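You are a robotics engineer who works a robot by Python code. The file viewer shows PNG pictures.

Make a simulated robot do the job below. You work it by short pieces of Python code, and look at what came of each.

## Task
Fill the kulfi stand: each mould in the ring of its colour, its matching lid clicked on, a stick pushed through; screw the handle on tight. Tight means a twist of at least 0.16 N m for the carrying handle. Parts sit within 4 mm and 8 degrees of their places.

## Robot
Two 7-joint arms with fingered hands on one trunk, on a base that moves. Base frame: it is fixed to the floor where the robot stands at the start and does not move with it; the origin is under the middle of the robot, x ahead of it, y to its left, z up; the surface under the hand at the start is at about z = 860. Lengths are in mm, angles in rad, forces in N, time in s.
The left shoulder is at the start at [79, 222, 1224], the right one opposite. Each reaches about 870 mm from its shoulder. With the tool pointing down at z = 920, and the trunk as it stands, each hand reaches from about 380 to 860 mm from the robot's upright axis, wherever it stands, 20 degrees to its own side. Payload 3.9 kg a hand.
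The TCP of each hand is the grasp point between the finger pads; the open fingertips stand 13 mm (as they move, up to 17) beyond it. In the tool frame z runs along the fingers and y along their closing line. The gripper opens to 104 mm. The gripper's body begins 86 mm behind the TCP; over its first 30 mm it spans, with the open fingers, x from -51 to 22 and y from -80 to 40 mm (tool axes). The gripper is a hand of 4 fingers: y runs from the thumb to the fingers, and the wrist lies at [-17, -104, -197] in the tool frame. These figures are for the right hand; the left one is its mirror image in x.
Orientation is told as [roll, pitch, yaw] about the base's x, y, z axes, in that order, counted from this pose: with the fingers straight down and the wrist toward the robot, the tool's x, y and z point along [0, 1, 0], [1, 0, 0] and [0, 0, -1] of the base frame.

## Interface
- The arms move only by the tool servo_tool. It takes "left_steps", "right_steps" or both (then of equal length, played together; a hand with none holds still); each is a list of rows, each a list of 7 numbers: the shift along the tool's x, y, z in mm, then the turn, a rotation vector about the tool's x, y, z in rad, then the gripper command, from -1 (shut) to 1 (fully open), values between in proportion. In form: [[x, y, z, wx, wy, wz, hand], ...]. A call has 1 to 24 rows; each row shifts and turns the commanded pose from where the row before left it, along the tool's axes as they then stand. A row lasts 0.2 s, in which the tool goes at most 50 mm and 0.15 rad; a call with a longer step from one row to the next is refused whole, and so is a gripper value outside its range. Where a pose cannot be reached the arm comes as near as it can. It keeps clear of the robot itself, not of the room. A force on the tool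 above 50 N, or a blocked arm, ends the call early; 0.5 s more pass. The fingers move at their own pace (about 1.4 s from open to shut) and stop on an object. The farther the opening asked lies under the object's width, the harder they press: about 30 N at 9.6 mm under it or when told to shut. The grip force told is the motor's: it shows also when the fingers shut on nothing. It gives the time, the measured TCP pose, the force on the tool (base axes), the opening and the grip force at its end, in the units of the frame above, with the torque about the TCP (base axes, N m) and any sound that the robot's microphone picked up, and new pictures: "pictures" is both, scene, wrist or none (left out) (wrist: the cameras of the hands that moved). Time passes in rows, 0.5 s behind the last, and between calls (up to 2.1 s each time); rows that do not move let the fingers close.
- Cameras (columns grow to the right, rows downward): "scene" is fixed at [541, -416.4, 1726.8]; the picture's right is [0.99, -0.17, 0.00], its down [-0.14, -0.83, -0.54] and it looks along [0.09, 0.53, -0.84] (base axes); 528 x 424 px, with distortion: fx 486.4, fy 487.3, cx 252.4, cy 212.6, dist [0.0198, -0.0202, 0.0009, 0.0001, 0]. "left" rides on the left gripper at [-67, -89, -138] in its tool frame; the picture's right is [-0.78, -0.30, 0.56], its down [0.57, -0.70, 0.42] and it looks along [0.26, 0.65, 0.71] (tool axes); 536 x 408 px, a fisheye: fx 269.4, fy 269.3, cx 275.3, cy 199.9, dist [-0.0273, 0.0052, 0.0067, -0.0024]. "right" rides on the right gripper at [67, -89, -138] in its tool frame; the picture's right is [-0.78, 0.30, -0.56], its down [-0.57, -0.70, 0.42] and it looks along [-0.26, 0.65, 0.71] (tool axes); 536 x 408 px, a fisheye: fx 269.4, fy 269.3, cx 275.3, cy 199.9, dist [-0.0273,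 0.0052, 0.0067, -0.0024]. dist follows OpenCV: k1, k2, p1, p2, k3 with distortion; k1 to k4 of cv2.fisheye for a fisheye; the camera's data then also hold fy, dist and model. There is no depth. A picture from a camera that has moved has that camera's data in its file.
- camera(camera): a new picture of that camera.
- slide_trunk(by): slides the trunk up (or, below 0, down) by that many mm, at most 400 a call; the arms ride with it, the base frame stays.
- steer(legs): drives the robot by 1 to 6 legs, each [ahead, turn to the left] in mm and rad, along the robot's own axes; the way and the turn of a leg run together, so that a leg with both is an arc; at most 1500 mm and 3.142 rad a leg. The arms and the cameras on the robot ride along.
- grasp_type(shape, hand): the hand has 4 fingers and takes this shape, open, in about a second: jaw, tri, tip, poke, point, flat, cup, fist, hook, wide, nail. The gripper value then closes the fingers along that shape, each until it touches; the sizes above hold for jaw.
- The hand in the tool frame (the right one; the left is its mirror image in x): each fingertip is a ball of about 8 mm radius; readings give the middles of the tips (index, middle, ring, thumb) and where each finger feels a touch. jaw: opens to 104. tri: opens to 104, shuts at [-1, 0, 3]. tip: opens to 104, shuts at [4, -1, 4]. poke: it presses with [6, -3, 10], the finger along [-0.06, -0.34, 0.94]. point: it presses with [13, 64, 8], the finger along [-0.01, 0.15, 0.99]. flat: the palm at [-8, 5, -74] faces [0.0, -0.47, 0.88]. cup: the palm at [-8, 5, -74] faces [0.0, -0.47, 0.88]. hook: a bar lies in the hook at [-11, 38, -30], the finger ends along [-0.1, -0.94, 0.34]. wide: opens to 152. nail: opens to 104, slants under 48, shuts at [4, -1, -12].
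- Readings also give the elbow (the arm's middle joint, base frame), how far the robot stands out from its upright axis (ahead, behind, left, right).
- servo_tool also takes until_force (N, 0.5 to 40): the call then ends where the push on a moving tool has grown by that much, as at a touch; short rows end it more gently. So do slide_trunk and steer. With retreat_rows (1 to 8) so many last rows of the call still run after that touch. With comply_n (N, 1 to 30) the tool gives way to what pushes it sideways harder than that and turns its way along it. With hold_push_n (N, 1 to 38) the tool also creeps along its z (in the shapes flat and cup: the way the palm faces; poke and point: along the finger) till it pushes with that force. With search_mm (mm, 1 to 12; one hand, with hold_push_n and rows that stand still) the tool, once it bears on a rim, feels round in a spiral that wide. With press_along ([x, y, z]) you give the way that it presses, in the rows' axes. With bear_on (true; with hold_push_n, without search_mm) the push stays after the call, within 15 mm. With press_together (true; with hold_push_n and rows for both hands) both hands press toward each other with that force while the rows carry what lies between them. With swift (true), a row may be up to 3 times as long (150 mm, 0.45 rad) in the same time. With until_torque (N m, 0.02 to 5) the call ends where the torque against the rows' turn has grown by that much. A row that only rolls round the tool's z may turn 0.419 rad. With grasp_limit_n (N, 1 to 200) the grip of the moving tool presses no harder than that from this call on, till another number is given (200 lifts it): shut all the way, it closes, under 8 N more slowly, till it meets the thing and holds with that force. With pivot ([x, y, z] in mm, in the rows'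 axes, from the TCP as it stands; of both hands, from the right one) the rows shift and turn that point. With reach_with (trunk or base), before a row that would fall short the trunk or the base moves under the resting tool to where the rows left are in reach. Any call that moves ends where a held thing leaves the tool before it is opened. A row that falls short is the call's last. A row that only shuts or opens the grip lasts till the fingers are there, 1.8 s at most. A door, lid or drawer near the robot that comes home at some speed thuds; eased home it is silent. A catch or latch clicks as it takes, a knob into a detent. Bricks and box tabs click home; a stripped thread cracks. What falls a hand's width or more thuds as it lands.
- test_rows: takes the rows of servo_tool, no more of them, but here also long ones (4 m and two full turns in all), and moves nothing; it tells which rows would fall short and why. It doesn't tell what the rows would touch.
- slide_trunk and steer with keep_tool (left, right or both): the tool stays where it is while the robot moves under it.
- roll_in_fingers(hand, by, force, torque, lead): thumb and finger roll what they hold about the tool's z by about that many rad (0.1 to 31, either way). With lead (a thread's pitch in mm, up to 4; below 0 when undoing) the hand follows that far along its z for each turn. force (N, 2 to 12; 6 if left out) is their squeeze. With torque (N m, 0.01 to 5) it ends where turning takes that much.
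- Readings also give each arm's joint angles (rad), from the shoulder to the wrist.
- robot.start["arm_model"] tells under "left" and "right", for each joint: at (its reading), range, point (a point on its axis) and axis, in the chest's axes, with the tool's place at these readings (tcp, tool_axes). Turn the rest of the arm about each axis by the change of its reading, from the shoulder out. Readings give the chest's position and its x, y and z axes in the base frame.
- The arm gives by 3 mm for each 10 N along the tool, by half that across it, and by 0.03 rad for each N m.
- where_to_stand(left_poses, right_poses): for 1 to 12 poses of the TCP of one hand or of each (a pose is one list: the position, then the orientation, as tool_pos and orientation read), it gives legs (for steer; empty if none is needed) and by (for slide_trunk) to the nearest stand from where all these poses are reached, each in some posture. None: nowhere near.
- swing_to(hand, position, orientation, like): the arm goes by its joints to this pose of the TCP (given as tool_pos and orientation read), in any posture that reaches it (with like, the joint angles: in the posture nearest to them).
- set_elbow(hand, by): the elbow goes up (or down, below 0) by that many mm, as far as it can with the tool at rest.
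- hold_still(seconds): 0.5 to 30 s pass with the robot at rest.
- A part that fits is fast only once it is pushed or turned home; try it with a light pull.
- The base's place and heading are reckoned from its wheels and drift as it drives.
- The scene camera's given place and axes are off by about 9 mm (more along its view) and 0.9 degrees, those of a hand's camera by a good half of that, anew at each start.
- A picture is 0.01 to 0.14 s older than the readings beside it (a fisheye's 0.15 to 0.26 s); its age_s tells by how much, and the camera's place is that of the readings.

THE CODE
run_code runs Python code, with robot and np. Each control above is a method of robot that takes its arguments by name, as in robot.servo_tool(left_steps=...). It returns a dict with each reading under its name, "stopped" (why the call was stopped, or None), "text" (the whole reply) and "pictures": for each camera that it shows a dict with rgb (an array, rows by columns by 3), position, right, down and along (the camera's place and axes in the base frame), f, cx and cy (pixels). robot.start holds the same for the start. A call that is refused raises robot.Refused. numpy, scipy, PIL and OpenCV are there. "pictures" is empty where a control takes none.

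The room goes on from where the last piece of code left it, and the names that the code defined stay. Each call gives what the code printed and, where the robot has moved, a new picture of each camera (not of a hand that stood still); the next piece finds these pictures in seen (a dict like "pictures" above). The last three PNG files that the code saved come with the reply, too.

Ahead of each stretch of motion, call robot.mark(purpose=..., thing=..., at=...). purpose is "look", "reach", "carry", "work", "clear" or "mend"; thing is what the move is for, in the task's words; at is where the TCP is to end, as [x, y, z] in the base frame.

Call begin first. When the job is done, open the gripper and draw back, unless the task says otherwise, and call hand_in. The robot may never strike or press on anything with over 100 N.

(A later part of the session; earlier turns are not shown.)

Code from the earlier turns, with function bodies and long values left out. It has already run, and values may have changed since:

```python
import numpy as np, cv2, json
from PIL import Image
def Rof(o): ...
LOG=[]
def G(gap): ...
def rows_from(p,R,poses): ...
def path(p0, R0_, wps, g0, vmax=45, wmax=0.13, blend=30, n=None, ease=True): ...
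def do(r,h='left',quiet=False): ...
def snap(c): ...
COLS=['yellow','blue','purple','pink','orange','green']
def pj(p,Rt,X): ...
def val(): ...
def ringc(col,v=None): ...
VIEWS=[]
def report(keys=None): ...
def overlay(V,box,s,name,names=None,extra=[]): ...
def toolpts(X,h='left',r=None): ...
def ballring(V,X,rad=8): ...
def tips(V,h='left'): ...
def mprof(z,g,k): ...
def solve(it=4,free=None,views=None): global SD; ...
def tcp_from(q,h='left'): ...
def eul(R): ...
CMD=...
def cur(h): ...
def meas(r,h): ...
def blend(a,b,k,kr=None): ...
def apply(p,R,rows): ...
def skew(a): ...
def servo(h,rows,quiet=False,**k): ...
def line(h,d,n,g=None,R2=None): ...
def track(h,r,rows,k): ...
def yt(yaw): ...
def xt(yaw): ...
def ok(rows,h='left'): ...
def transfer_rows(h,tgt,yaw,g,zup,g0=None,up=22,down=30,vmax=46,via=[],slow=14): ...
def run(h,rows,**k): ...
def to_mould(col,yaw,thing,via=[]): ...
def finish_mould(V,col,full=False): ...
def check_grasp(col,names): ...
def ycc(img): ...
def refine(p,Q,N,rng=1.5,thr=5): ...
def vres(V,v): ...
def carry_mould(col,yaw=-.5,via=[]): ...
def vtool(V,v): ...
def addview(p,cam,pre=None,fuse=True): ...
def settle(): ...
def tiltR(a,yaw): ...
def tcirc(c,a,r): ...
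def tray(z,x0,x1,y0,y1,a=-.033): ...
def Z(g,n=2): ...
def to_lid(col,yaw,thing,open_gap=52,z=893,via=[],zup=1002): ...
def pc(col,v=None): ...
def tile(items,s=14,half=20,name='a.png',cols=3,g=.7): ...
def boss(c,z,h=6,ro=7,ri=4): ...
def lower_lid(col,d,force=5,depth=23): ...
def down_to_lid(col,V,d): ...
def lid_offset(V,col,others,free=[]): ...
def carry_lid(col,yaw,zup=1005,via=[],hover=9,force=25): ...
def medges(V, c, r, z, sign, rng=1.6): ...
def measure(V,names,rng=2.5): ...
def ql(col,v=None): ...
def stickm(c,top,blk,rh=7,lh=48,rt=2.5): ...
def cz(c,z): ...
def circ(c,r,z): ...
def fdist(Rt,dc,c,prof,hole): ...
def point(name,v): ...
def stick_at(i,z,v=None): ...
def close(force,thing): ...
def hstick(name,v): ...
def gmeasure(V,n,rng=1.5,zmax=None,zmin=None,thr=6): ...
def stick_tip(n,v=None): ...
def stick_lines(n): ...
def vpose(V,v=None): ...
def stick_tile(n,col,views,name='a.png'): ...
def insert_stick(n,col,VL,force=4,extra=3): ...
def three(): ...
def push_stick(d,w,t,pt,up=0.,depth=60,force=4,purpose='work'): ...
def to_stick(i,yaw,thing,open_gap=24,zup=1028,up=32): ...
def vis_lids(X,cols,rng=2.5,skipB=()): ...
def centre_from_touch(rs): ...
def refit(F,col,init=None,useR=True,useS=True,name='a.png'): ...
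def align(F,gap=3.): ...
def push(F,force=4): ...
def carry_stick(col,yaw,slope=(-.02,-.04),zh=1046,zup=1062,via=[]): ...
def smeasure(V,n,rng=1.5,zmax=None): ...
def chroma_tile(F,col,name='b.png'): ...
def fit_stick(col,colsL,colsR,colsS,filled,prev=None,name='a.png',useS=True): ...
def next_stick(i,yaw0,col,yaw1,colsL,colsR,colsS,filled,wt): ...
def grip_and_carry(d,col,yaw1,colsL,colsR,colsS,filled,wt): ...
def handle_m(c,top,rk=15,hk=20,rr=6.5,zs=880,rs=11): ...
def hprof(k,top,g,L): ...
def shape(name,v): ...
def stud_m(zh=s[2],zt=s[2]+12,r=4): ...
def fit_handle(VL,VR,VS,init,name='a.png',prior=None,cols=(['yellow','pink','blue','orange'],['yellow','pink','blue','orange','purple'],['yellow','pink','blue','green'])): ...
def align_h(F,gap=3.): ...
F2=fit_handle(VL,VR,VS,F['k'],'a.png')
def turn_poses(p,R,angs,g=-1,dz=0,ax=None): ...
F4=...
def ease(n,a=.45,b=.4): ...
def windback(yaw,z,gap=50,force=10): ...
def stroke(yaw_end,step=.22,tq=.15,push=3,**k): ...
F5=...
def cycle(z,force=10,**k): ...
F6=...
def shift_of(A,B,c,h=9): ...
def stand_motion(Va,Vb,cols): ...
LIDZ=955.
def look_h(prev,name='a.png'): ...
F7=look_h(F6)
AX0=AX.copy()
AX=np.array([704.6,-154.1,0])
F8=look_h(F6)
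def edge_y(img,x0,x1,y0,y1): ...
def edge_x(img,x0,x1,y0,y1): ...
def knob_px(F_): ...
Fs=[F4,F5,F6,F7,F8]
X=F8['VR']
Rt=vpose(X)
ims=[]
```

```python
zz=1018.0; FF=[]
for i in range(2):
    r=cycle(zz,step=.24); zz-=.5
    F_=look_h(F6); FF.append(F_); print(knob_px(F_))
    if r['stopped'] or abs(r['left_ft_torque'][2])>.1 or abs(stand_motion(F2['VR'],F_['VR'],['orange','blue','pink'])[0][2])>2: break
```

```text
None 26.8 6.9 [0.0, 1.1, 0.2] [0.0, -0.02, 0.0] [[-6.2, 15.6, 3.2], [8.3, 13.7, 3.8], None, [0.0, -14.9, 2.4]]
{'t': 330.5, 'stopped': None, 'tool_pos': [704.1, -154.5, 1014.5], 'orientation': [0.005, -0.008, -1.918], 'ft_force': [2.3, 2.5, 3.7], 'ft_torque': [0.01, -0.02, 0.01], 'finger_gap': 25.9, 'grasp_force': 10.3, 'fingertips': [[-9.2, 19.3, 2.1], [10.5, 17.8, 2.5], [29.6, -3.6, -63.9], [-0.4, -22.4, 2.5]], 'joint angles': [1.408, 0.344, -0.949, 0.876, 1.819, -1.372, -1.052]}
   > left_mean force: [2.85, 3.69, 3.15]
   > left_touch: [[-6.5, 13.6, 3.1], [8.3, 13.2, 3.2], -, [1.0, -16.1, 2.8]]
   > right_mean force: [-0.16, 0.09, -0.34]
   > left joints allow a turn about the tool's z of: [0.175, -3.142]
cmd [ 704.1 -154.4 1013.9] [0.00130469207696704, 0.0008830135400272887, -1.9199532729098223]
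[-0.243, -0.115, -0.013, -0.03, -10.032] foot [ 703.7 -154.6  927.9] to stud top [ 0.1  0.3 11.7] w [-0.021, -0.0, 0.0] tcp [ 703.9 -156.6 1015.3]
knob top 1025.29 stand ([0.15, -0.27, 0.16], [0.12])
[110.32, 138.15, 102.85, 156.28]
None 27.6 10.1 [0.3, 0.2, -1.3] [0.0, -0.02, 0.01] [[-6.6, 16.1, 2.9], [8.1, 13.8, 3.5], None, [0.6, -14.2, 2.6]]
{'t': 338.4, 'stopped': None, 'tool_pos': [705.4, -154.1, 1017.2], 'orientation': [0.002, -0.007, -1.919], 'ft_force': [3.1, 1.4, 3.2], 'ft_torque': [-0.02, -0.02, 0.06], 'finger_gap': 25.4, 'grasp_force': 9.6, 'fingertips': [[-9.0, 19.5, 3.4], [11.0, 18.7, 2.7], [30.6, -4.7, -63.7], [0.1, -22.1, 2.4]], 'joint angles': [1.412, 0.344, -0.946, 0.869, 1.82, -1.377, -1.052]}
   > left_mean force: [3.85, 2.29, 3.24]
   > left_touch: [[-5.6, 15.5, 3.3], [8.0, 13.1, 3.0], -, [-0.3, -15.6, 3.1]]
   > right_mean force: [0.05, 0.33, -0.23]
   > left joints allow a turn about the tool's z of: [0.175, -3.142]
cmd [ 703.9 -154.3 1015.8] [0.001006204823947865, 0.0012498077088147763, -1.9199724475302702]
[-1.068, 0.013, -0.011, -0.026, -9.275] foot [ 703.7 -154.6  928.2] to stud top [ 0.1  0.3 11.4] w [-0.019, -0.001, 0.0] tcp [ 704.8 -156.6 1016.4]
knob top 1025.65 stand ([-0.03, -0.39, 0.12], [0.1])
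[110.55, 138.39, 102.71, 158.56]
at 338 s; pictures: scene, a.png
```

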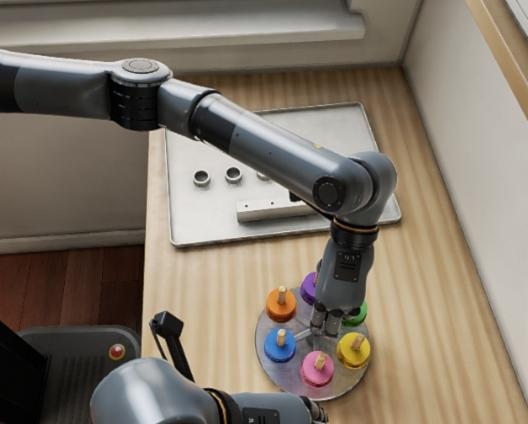

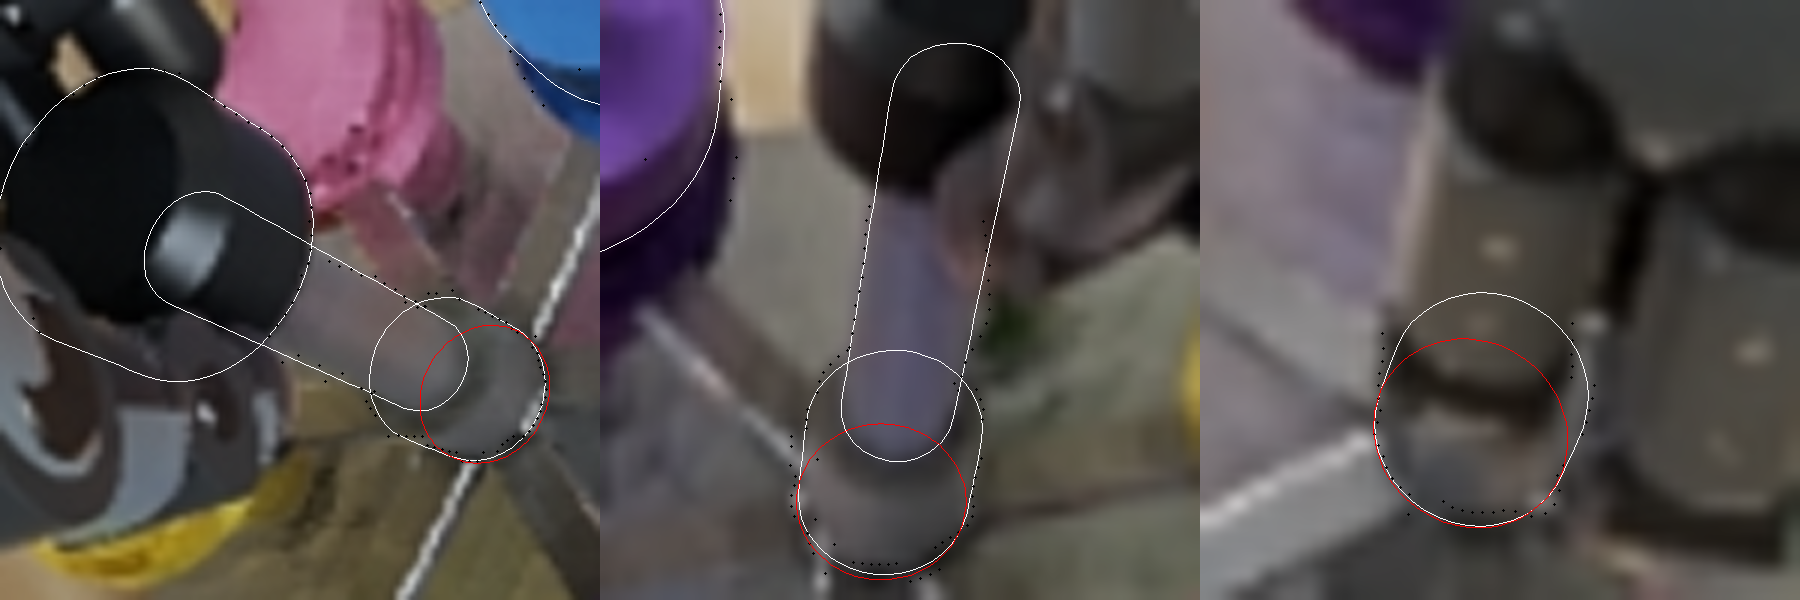

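```python
for i in range(2):
    r=cycle(zz,step=.22); zz-=.5
    F_=look_h(F6); FF.append(F_); print(knob_px(F_))
    if r['stopped'] or abs(r['left_ft_torque'][2])>.1 or abs(stand_motion(F2['VR'],F_['VR'],['orange','blue','pink'])[0][2])>2: break
```

```text
None 25.5 7.1 [0.9, 0.7, 0.3] [0.02, 0.0, -0.01] [[-6.6, 14.5, 4.0], [6.3, 13.2, 3.4], None, [0.8, -16.5, 2.3]]
{'t': 346.5, 'stopped': None, 'tool_pos': [705.0, -153.6, 1013.7], 'orientation': [0.005, -0.005, -1.917], 'ft_force': [3.1, -2.4, 3.1], 'ft_torque': [-0.02, 0.03, 0.02], 'finger_gap': 23.1, 'grasp_force': 10.3, 'fingertips': [[-8.8, 19.5, 3.7], [10.8, 18.3, 3.8], [29.9, -4.7, -64.5], [1.0, -22.3, 2.5]], 'joint angles': [1.41, 0.349, -0.948, 0.88, 1.819, -1.375, -1.049]}
   > left_mean force: [3.87, -1.56, 3.38]
   > left_touch: [[-6.0, 14.0, 3.7], [7.5, 13.6, 3.9], -, [-0.5, -15.7, 3.3]]
   > right_mean force: [-0.42, 0.04, -0.29]
   > left joints allow a turn about the tool's z of: [0.175, -3.142]
cmd [ 704.6 -153.5 1014.1] [0.0012576536374959701, 0.001736960738442761, -1.9199055140494536]
[-0.994, 0.232, -0.012, -0.026, -8.975] foot [ 703.8 -154.8  926.8] to stud top [-0.1  0.5 12.8] w [-0.02, 0.001, 0.0] tcp [ 704.7 -156.5 1015.3]
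knob top 1024.26 stand ([0.05, 0.64, 0.16], [0.15])
[110.23, 138.28, 101.98, 157.06]
None 23.6 9.6 [2.7, 1.2, 0.2] [0.04, -0.04, 0.01] [[-6.9, 13.9, 4.0], [8.6, 11.8, 3.9], None, [0.4, -16.6, 3.4]]
{'t': 354.8, 'stopped': None, 'tool_pos': [704.9, -155.4, 1015.0], 'orientation': [0.003, -0.001, -1.918], 'ft_force': [5.1, -2.6, 2.3], 'ft_torque': [-0.02, -0.03, 0.03], 'finger_gap': 22.5, 'grasp_force': 9.9, 'fingertips': [[-7.7, 17.6, 5.2], [11.5, 17.0, 3.8], [29.7, -5.2, -64.0], [0.4, -22.5, 2.6]], 'joint angles': [1.408, 0.347, -0.942, 0.885, 1.81, -1.379, -1.042]}
   > left_mean force: [4.98, -2.53, 2.47]
   > left_touch: [[-7.0, 13.5, 4.5], [8.8, 11.9, 4.3], -, [1.0, -17.4, 3.3]]
   > right_mean force: [0.08, -0.07, 0.1]
   > left joints allow a turn about the tool's z of: [0.175, -3.142]
cmd [ 704.3 -154.2 1014.8] [0.0013684199287014032, 0.001684153871371663, -1.9199059576047954]
[-1.083, -1.228, -0.002, -0.011, -9.118] foot [ 703.9 -155.2  927.3] to stud top [-0.1  0.9 12.3] w [-0.007, 0.005, 0.0] tcp [ 704.1 -157.3 1015.6]
knob top 1024.7 stand ([-0.05, 0.85, 0.18], [0.17])
[110.34, 138.26, 101.69, 157.96]
at 355 s; pictures: scene, left, a.png
```

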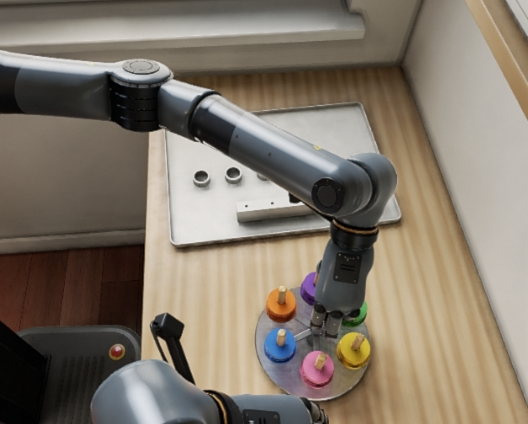

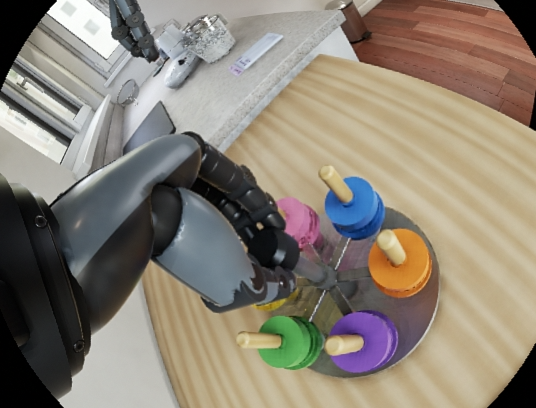

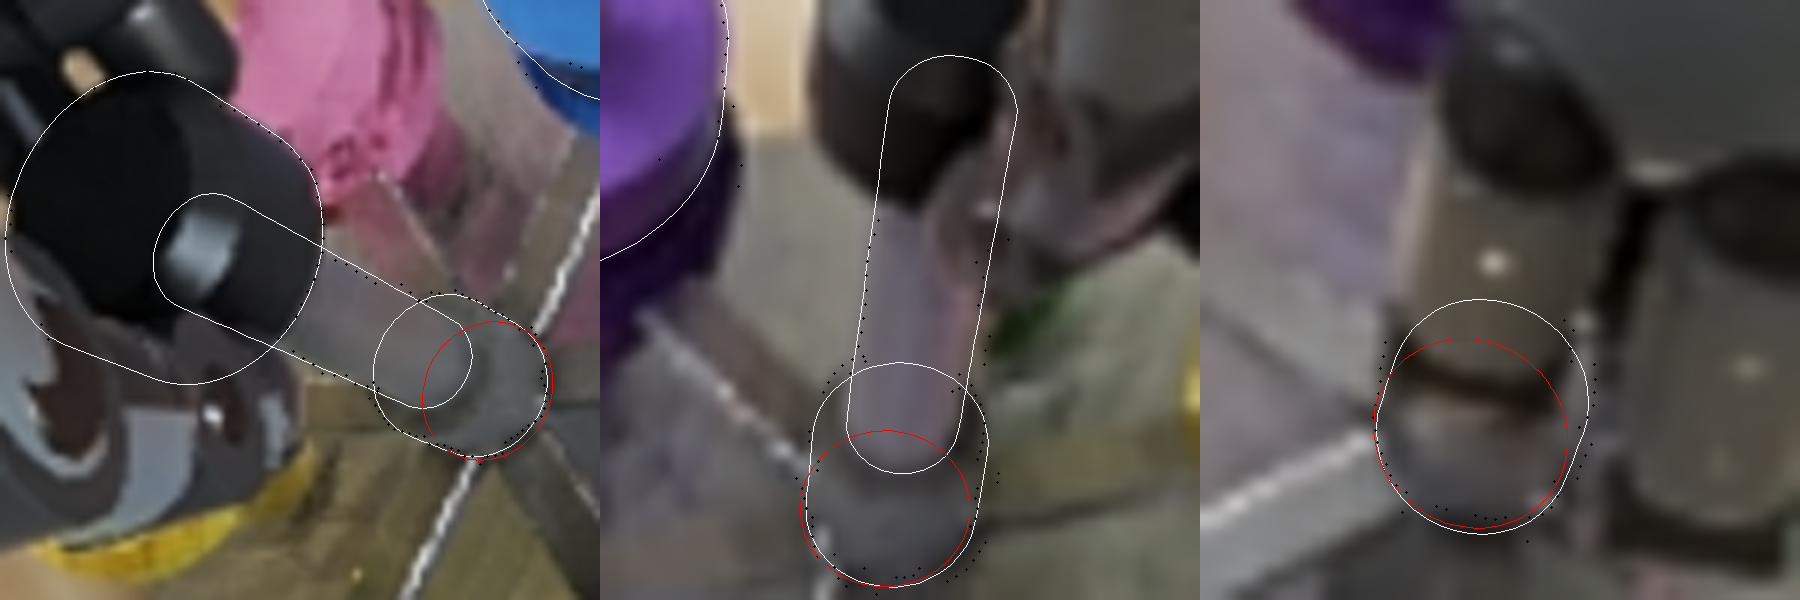

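```python
Fs=[F4,F5,F6,F7,F8]+FF
A=np.asarray(F6['VR']['p']['rgb']); Rt=vpose(F6['VR'])
for F_ in Fs:
    B=np.asarray(F_['VR']['p']['rgb']); ds=[]
    for c in ('orange','blue','pink','purple'):
        u=pj(F6['VR']['p'],Rt,np.r_[ringc(c)[:2],LIDZ])[0]; ds.append(shift_of(A,B,u,14))
    bg=shift_of(A,B,(40,45),18); k=knob_px(F_)
    print(np.round(ds,2).tolist(),'tray',bg.round(2).tolist(),'knob',np.round([k[0]-np.mean(ds,0)[1],k[1]-np.mean(ds,0)[1],k[2]-np.mean(ds,0)[0]],2).tolist(), round(F_['pt'][2]-F_['k'][4],1))
print([ (r['t'],r['chest_position'] if 'chest_position' in r else r.get('chest position')) for r in LOG[-12:]])
im2=[]
for F_ in [F4,F6,F8]+FF[1:]:
    X=F_['VL']; u=pj(X['p'],vpose(X),np.r_[AX0[:2],932])[0]
    M=np.array([[12,0,280-12*u[0]],[0,12,250-12*u[1]]],float)
    a=np.clip((np.clip(X['p']['rgb'],0,255)-30)*1.7,0,255).astype(np.uint8)
    im2.append(cv2.warpAffine(a,M,(560,500),flags=cv2.INTER_CUBIC))
Image.fromarray(np.vstack([np.hstack(im2[:3]),np.hstack(im2[3:])])).save('b.png')
```

```text
[[0.61, 0.13], [0.6, 0.1], [0.55, 0.23], [0.51, 0.22]] tray [0.06, 0.13] knob [108.86, 136.47, 102.63] 1029.3
[[0.16, 0.06], [0.14, 0.06], [0.12, 0.09], [0.14, 0.05]] tray [-0.0, 0.04] knob [108.89, 137.09, 102.45] 1028.8
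[[0.0, 0.0], [0.0, 0.0], [0.0, 0.0], [0.0, 0.0]] tray [0.0, 0.0] knob [109.09, 137.33, 102.48] 1028.2
[[-0.02, 0.0], [0.01, 0.03], [0.04, -0.01], [-0.02, -0.04]] tray [0.01, -0.07] knob [109.59, 137.8, 102.52] 1026.4
[[0.11, -0.08], [0.09, -0.08], [0.11, -0.08], [0.11, -0.05]] tray [0.03, -0.01] knob [109.78, 137.97, 102.42] 1026.3
[[0.31, -0.02], [0.3, -0.03], [0.34, 0.02], [0.32, 0.01]] tray [0.05, 0.02] knob [110.33, 138.16, 102.53] 1025.3
[[0.3, 0.11], [0.31, 0.13], [0.33, 0.18], [0.28, 0.11]] tray [0.05, 0.02] knob [110.42, 138.26, 102.4] 1025.7
[[-0.28, -0.31], [-0.33, -0.38], [-0.21, -0.16], [-0.2, -0.21]] tray [-0.03, -0.04] knob [110.49, 138.54, 102.23] 1024.3
[[-0.48, -0.32], [-0.52, -0.36], [-0.32, -0.3], [-0.38, -0.27]] tray [-0.04, -0.06] knob [110.65, 138.57, 102.11] 1024.7
[(311.3, [69.3, -4.9, 1219.4]), (314.3, [69.8, -4.5, 1219.4]), (319.4, [69.5, -5.4, 1220.5]), (322.6, [69.7, -4.9, 1220.5]), (327.3, [69.4, -5.0, 1219.7]), (330.5, [69.3, -4.9, 1219.3]), (335.2, [67.6, -5.9, 1217.9]), (338.4, [69.8, -5.9, 1217.4]), (343.1, [70.0, -4.6, 1215.7]), (346.5, [70.0, -5.1, 1215.8]), (351.4, [69.4, -4.1, 1216.3]), (354.8, [69.3, -6.1, 1216.7])]
at 355 s; pictures: b.png
```

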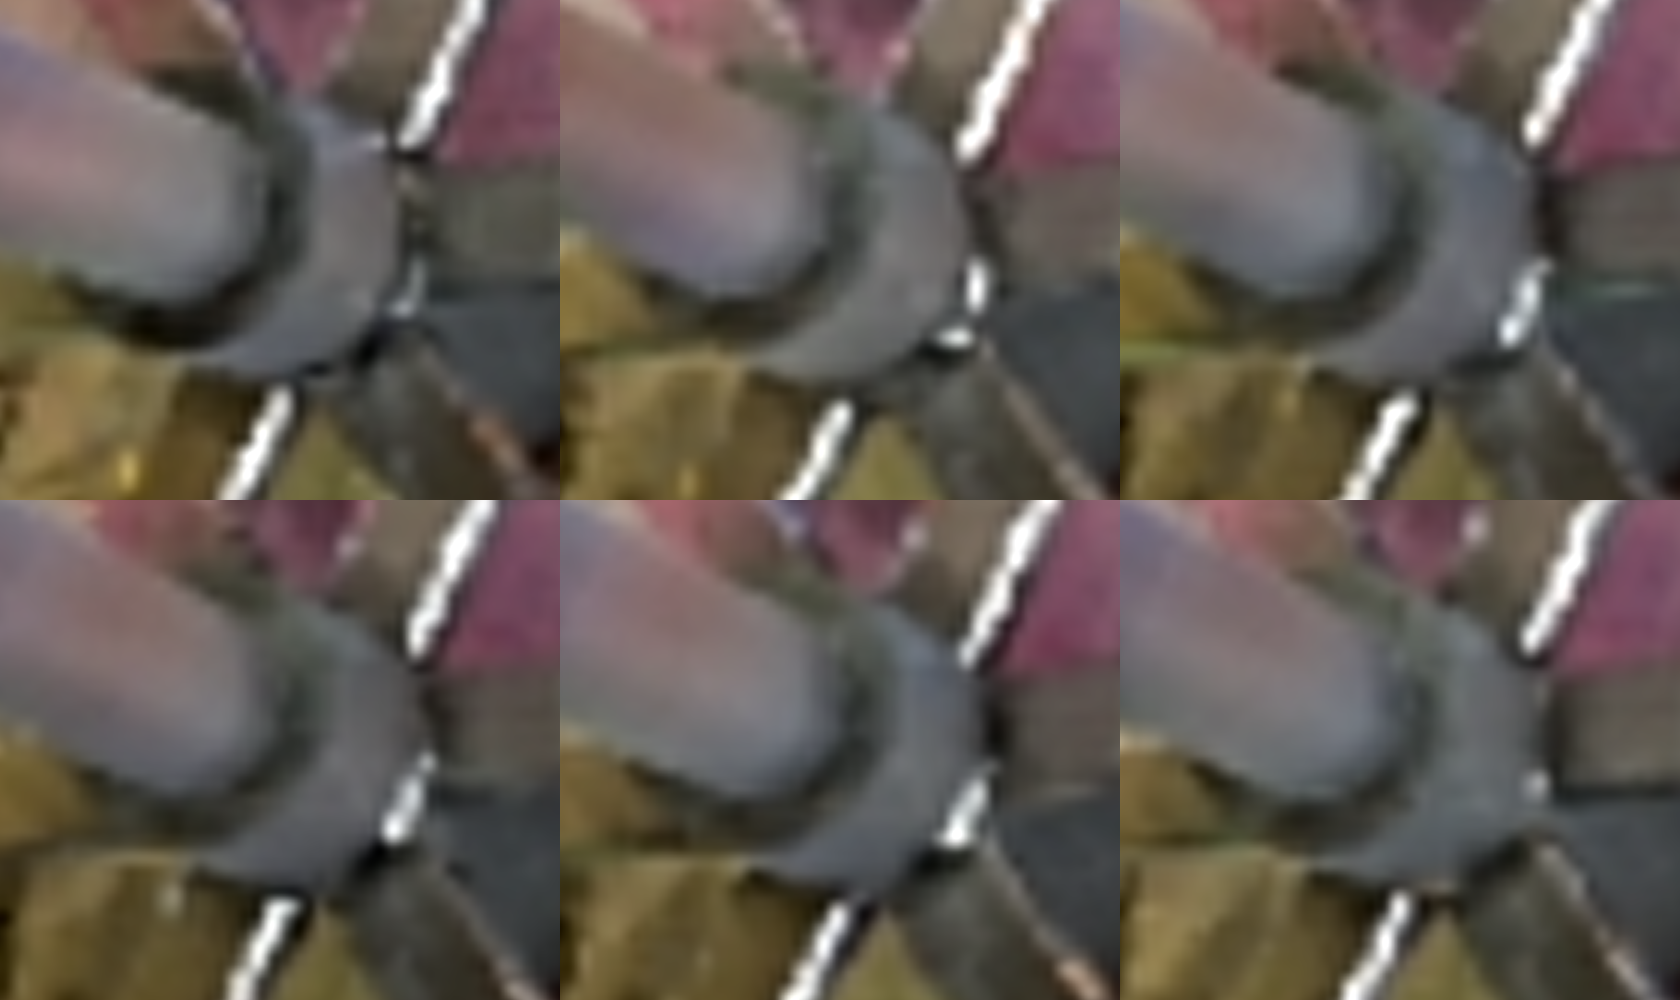

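```python
r=cycle(1016.0,step=.19)
F_=look_h(F6); FF.append(F_); print(knob_px(F_))
```

```text
None 26.6 7.8 [-0.2, 0.3, -0.4] [0.03, -0.03, -0.02] [[-7.4, 16.0, 4.0], [8.1, 13.2, 4.4], None, [-0.5, -15.1, 2.6]]
{'t': 363.6, 'stopped': 'stopped in row 16 (left hand): the torque grew by the amount asked; the commanded pose is now the measured one', 'tool_pos': [706.6, -152.5, 1012.5], 'orientation': [0.014, -0.004, -1.773], 'ft_force': [1.7, 0.0, -0.4], 'ft_torque': [-0.02, -0.01, 0.06], 'finger_gap': 25.9, 'grasp_force': 9.9, 'fingertips': [[-9.6, 21.7, 2.7], [10.7, 16.9, 3.5], [30.7, -4.2, -63.5], [-2.4, -21.0, 2.5]], 'joint angles': [1.363, 0.424, -0.963, 1.042, 1.758, -1.272, -0.853]}
   > left_touch: [[-6.9, 16.8, 3.0], [8.4, 12.9, 3.0], -, [-1.6, -14.1, 1.7]]
   > left joints allow a turn about the tool's z of: [0.349, -2.967]
   > stopped in row 16 (left hand): the torque grew by the amount asked; the commanded pose is now the measured one
cmd [ 703.5 -153.6 1013.5] [0.0, 0.0, -1.7740485703139495]
[-1.981, -0.53, -0.019, -0.014, -9.645] foot [ 705.4 -153.9  926.1] to stud top [-1.6 -0.4 13.5] w [-0.012, -0.004, 0.0] tcp [ 707.6 -155.7 1013.9]
knob top 1023.56 stand ([0.38, -0.25, 0.16], [0.11])
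[111.08, 138.76, 102.6, 159.34]
at 364 s; pictures: scene, left, a.png
```

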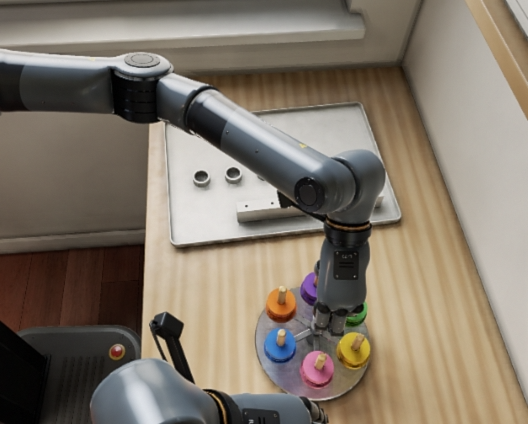

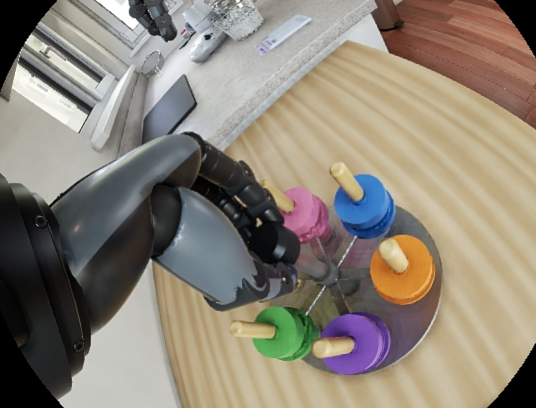

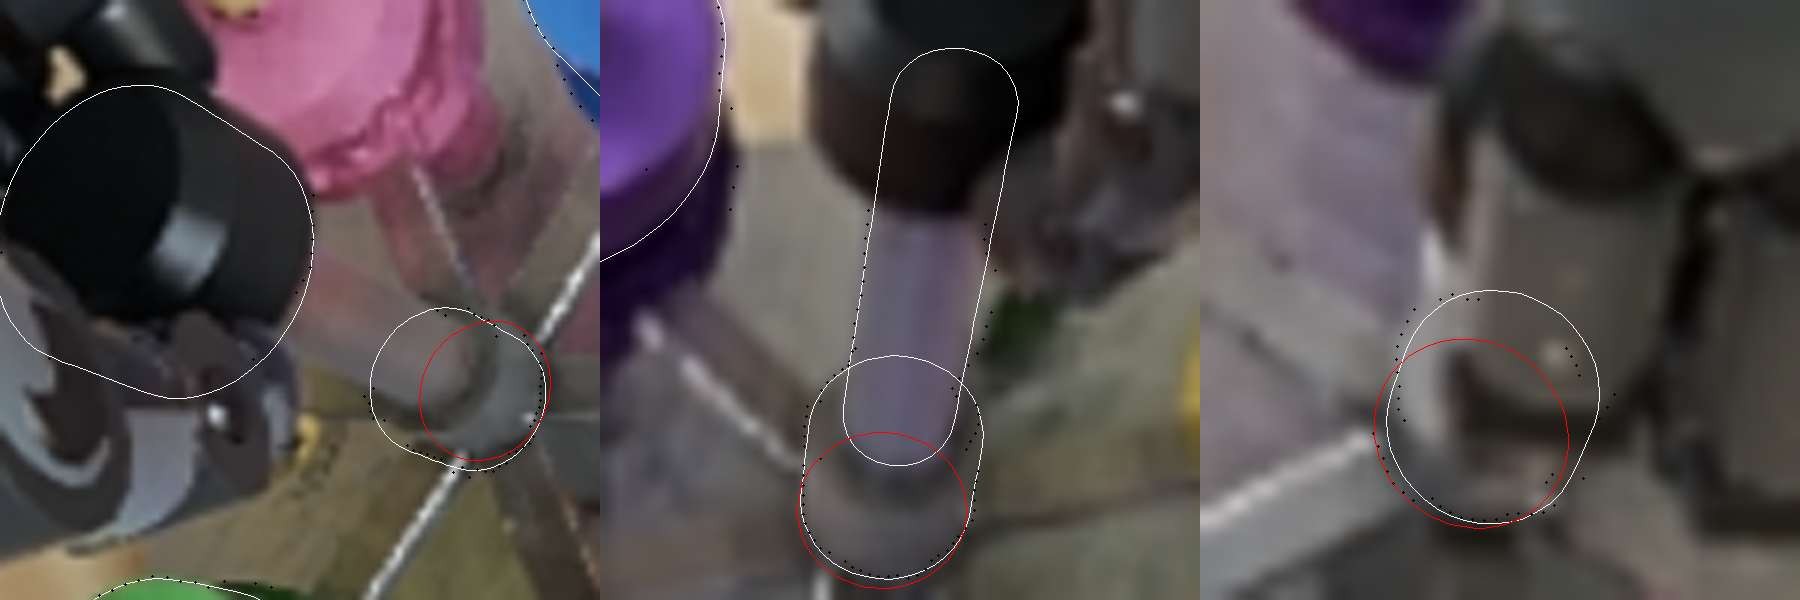

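```python
rows=Z(-1,2)+[[0,0,0,0,0,.022,-1]]*14+Z(-1,2)
if ok(rows):
    robot.mark(purpose='work',thing='handle',at=list(cur('left')[0]))
    r=robot.servo_tool(left_steps=rows,hold_push_n=5,until_torque=.22,grasp_limit_n=17); do(r)
    m=blend(meas(r,'left'),tcp_from(snap('left'),'left'),.5); CMD['left']=(m[0],m[1]); print(m[0],eul(m[1]).tolist())
    F_=look_h(F6); FF.append(F_); print(knob_px(F_))
```

```text
{'t': 367.6, 'stopped': 'stopped in row 10 (left hand): the torque grew by the amount asked; the commanded pose is now the measured one', 'tool_pos': [706.6, -152.6, 1012.6], 'orientation': [0.016, -0.004, -1.89], 'ft_force': [-0.9, 0.8, 0.7], 'ft_torque': [-0.07, -0.01, 0.24], 'finger_gap': 23.2, 'grasp_force': 17.0, 'fingertips': [[-9.8, 21.4, 3.4], [10.9, 17.5, 3.7], [30.7, -4.2, -63.5], [-0.4, -20.1, 2.5]], 'joint angles': [1.393, 0.36, -0.932, 0.911, 1.787, -1.356, -1.018]}
   > left_touch: [[-7.7, 15.9, 4.5], [7.4, 13.0, 4.0], -, [0.3, -14.1, 3.0]]
   > left joints allow a turn about the tool's z of: [0.175, -2.967]
   > stopped in row 10 (left hand): the torque grew by the amount asked; the commanded pose is now the measured one
[ 706.7 -153.3 1013.1] [0.0163234580112106, -0.004676985804770162, -1.8920689949662552]
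[-3.085, 1.506, -0.013, -0.036, -9.836] foot [ 704.9 -154.2  926.1] to stud top [-1.1 -0.1 13.5] w [-0.026, 0.014, 0.0] tcp [ 707.  -155.9 1013.7]
knob top 1023.52 stand ([0.48, -0.05, 0.19], [0.12])
[110.8, 138.66, 102.6, 158.71]
at 368 s; pictures: scene, left, a.png
```

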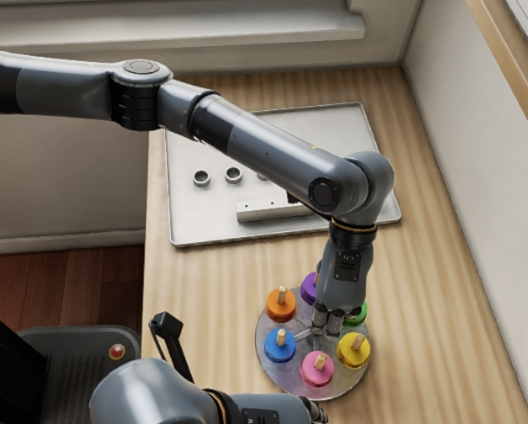

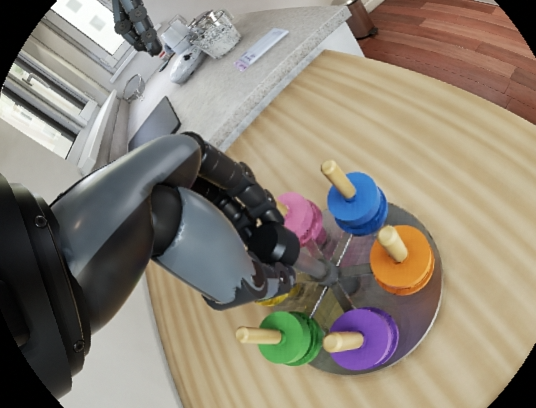

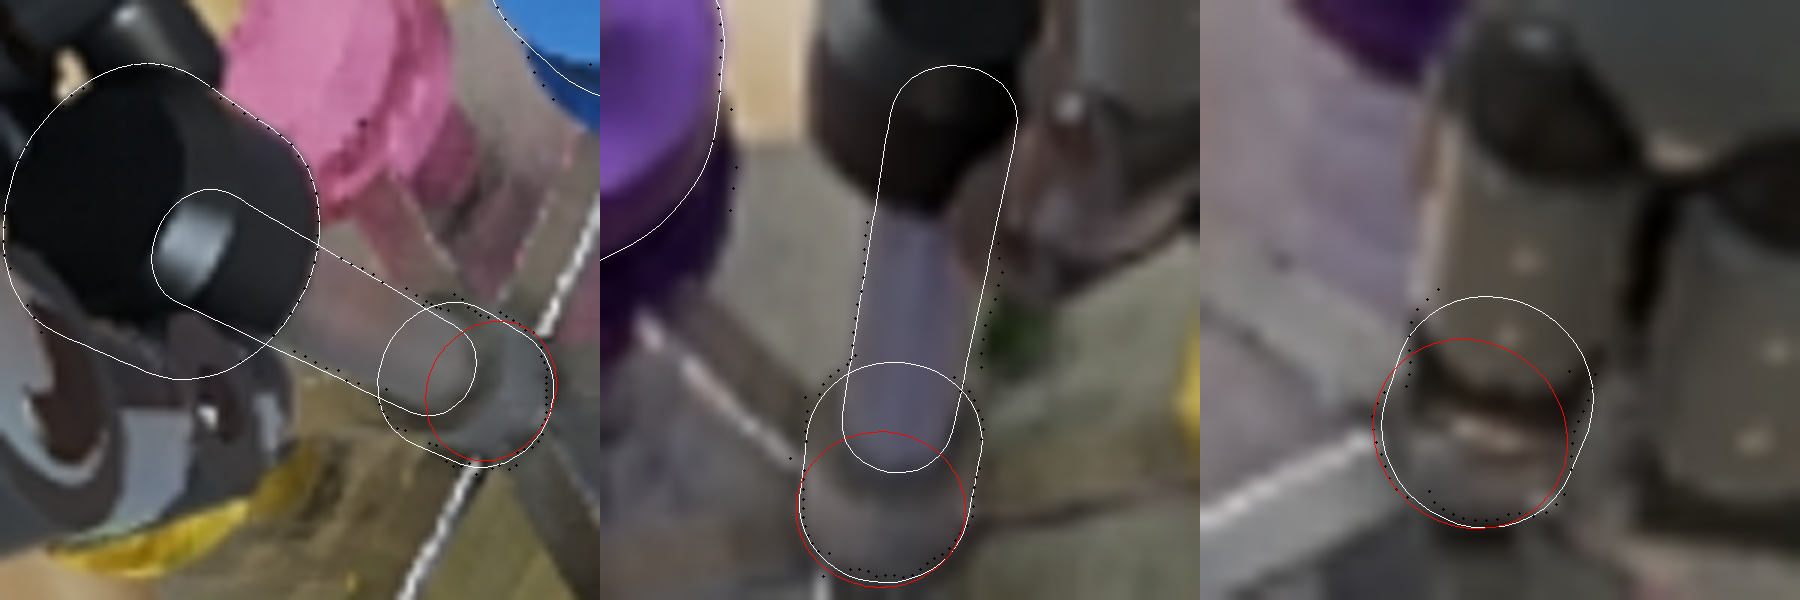

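```python
for i in range(2):
    r=settle(); print(r['left_ft_torque'],r['left_mean force'],r['left_orientation'],r['left_tool_pos'],[l for l in r['text'].split('\n') if 'heard' in l or 'torque' in l])
print([l for r in LOG[-26:] for l in r['text'].split('\n') if 'heard' in l])
```

```text
[-0.01, 0.02, 0.23] [-0.45, 0.5, 0.73] [0.016, -0.004, -1.89] [706.6, -152.6, 1012.6] ['left_ft_torque: [-0.01, 0.02, 0.23]', 'right_ft_torque: [0.01, -0.01, 0.0]']
[-0.01, 0.02, 0.22] [-0.59, -0.03, 0.55] [0.016, -0.007, -1.892] [706.6, -152.6, 1012.6] ['left_ft_torque: [-0.01, 0.02, 0.22]', 'right_ft_torque: [0.0, 0.0, 0.0]']
[]
at 369 s; pictures: scene
```

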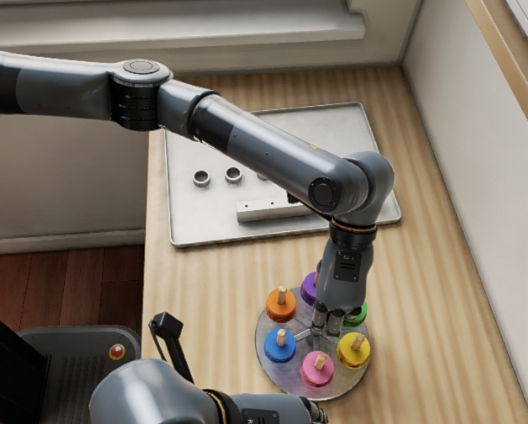

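```python
p,R=cur('left'); g=G(52)
ps=path(p,R,[(p+[-1,0,55],Rof([0,0,-1.8]),g),(p+[-12,14,85],Rof([0,0,-1.6]),G(70)),([600,0,1125],Rof([0,0,-.6]),1)],g,vmax=42,blend=22)
rows=[[0,0,0,0,0,0,g]]+rows_from(p,R,ps)+Z(1,2)
print(len(rows),[(np.round(a-p).tolist(),round(b,2)) for a,_,b in ps[:6]])
if ok(rows):
    robot.mark(purpose='clear',thing='handle',at=[600,0,1125])
    r=servo('left',rows,grasp_limit_n=200)
    VL,VR,VS=three(); del VIEWS[-3:]
    ims=[]
    for X,h in ((VL,80),(VR,75),(VS,75)):
        u=pj(X['p'],vpose(X),np.r_[AX0[:2],950])[0]; x0,y0=int(u[0])-h,int(u[1])-h
        a=np.pad(np.clip(X['p']['rgb'],0,255),((100,100),(100,100),(0,0)))[y0+100:y0+100+2*h,x0+100:x0+100+2*h]
        a=((a/255)**.8*255).astype(np.uint8); ims.append(cv2.resize(a,(960,960),interpolation=cv2.INTER_CUBIC))
    for a,n in zip(ims,'abc'): Image.fromarray(a).save(n+'.png')
```

```text
16 [([-0.0, -0.0, 19.0], np.float64(0.0)), ([-2.0, 1.0, 51.0], np.float64(0.03)), ([-7.0, 8.0, 72.0], np.float64(0.2)), ([-16.0, 19.0, 85.0], np.float64(0.36)), ([-27.0, 35.0, 89.0], np.float64(0.45)), ([-38.0, 52.0, 92.0], np.float64(0.52))]
{'t': 373.0, 'stopped': None, 'tool_pos': [601.7, -0.4, 1123.8], 'orientation': [-0.003, 0.002, -0.605], 'ft_force': [0.4, -0.7, 0.6], 'ft_torque': [0.02, -0.03, -0.02], 'finger_gap': 96.7, 'grasp_force': 0.1, 'fingertips': [[-12.0, 59.1, 3.2], [11.3, 59.4, 4.4], [30.4, -6.9, -54.6], [-0.2, -60.1, 1.1]], 'joint angles': [1.223, 1.253, -0.922, 2.283, 1.251, -1.257, 0.894]}
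   > left_mean force: [0.05, 0.08, 0.34]
   > right_mean force: [-0.03, -0.18, -0.06]
   > left joints allow a turn about the tool's z of: [3.665, -2.793]
   meas-pred [ 1.2 -0.1 -0.9] [-0.0018, 0.0034, -0.006] cmd [ 600.6    0.1 1124.6] [-0.0007, 0.0002, -0.6011]
at 381 s; pictures: scene, left, a.png, b.png, c.png
```

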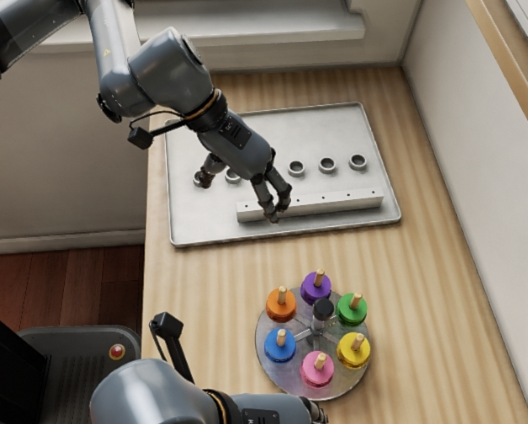

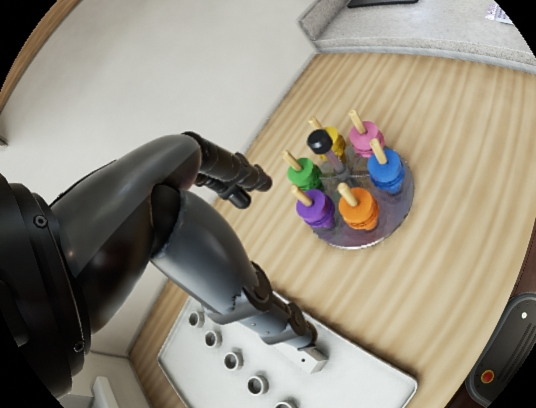

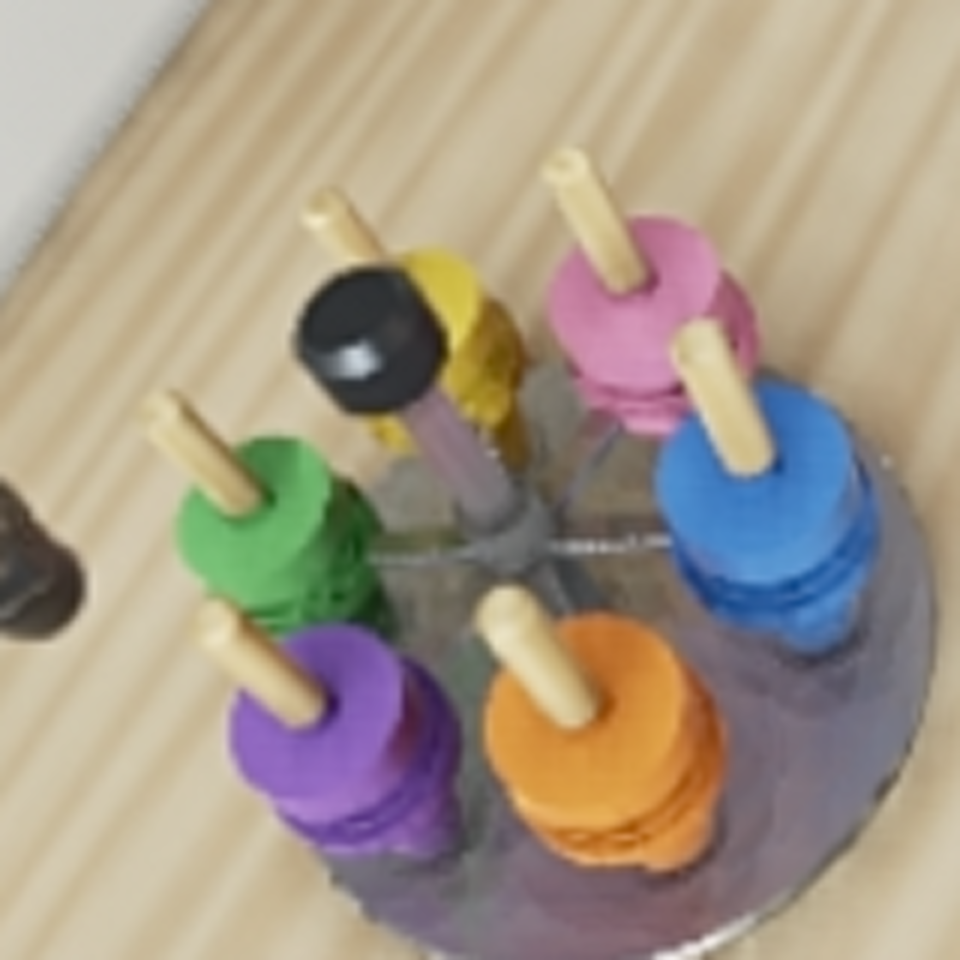

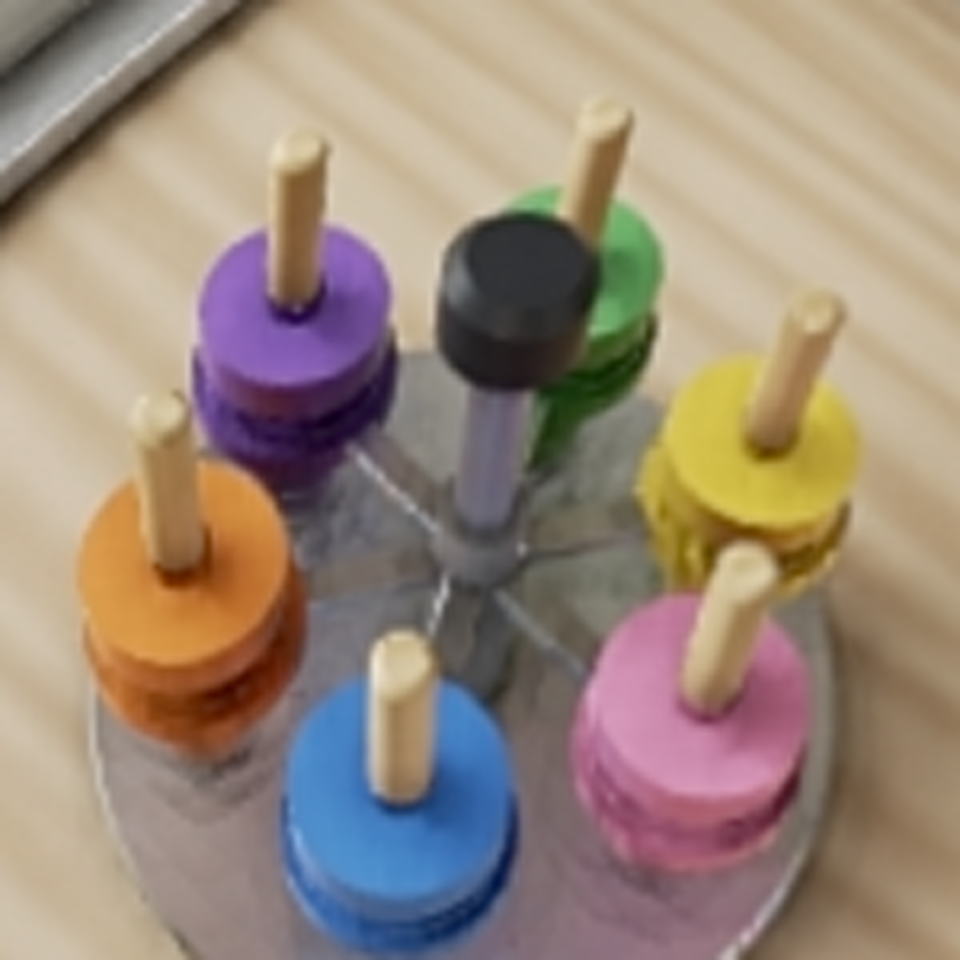

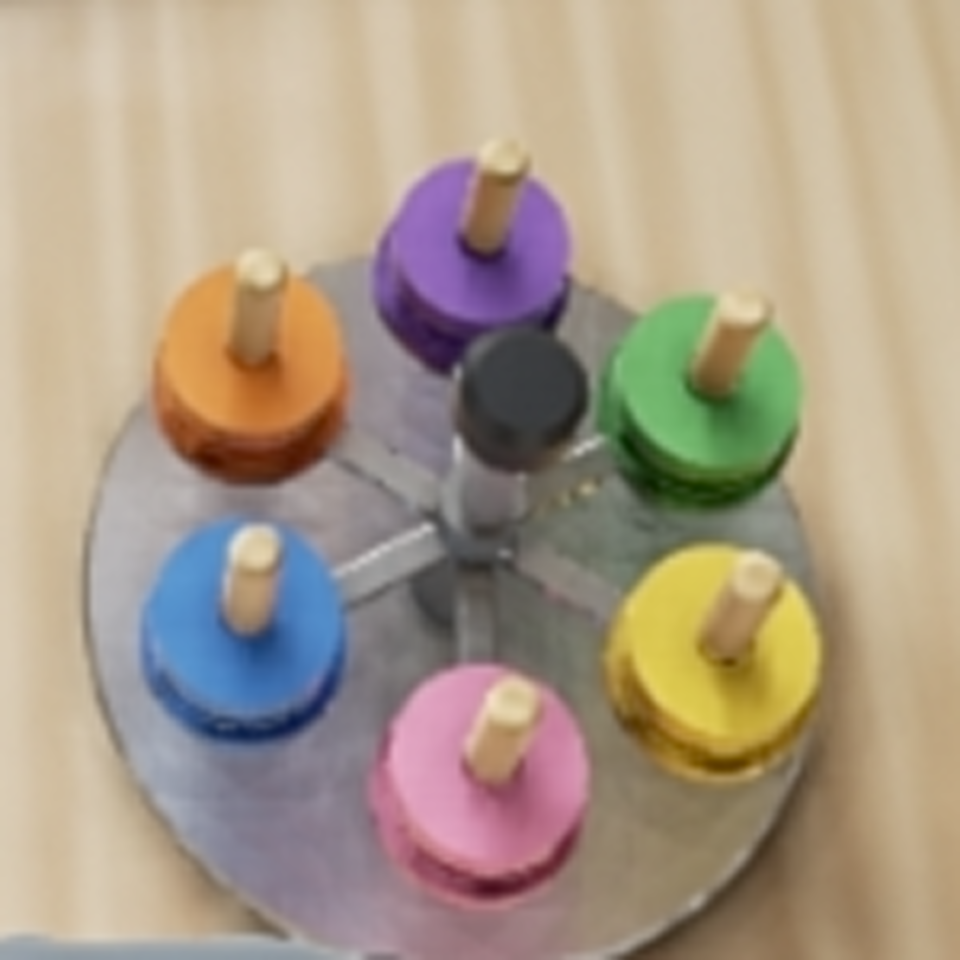

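```python
VIEWS+= [VL,VR,VS]
try:
    for k in range(3):
        for X,cs in zip((VL,VR,VS),(['pink','blue','orange','purple','green'],['yellow','pink','blue','orange','purple'],['yellow','pink','blue','orange','purple','green'])): vis_lids(X,cs,2.5,COLS)
        solve(2,free=['v%d'%X['i'] for X in (VL,VR,VS)],views=[VL,VR,VS])
finally: del VIEWS[-3:]
picks={'L':dict(yellow=(323,210),pink=(566,167),green=(160,411),blue=(696,342),purple=(218,622),orange=(503,610)),
'R':dict(purple=(299,149),green=(606,116),yellow=(817,311),orange=(161,413),blue=(401,655),pink=(746,568)),
'S':dict(purple=(504,160),orange=(261,271),green=(744,311),blue=(255,546),yellow=(756,572),pink=(513,697))}
# crop origins, as they were cut (before the refinement): recover them by matching
orig={}
for key,X,h,n in (('L',VL,80,0),('R',VR,75,1),('S',VS,75,2)):
    full=((np.clip(X['p']['rgb'],0,255)/255)**.8*255).astype(np.uint8); t=cv2.resize(ims[n],(2*h,2*h),interpolation=cv2.INTER_AREA)
    m=cv2.matchTemplate(full,t[10:-10,10:-10],cv2.TM_SQDIFF); y,x=np.unravel_index(m.argmin(),m.shape); orig[key]=(np.array([x-10,y-10]),960/(2*h),X)
from scipy.optimize import least_squares
for c in picks['L']:
    f=lambda P:np.concatenate([pj(X['p'],vpose(X),P)[0]-(o+(np.array(picks[k][c])+.5)/s-.5) for k,(o,s,X) in orig.items()])
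    q=least_squares(f,np.r_[ringc(c)[:2],1000.]); d=q.x[:2]-ringc(c)[:2]
    print(c,q.x.round(1),'off ring axis',d.round(1),'lean deg',round(np.degrees(np.linalg.norm(d)/(q.x[2]-926)),1),'res',np.abs(q.fun).max().round(2))
```

```text
yellow [ 752.6 -201.8  998.6] off ring axis [-2.2  0.5] lean deg 1.8 res 0.96
pink [ 687.5 -220.5  999.8] off ring axis [-0.3  1.9] lean deg 1.5 res 0.54
green [ 769.4 -135.4  998.8] off ring axis [-1.5 -1.3] lean deg 1.5 res 0.49
blue [ 635.6 -174.9 1001.1] off ring axis [-1.1 -0.5] lean deg 0.9 res 0.53
purple [719.1 -86.  999.4] off ring axis [-0.8  0.1] lean deg 0.6 res 0.91
orange [ 651.5 -105.6 1000.5] off ring axis [-1.3  0.7] lean deg 1.1 res 0.3
at 381 s; pictures: none, as the robot has not moved
```

Request:
hand_in()

```text
Handed in.
```

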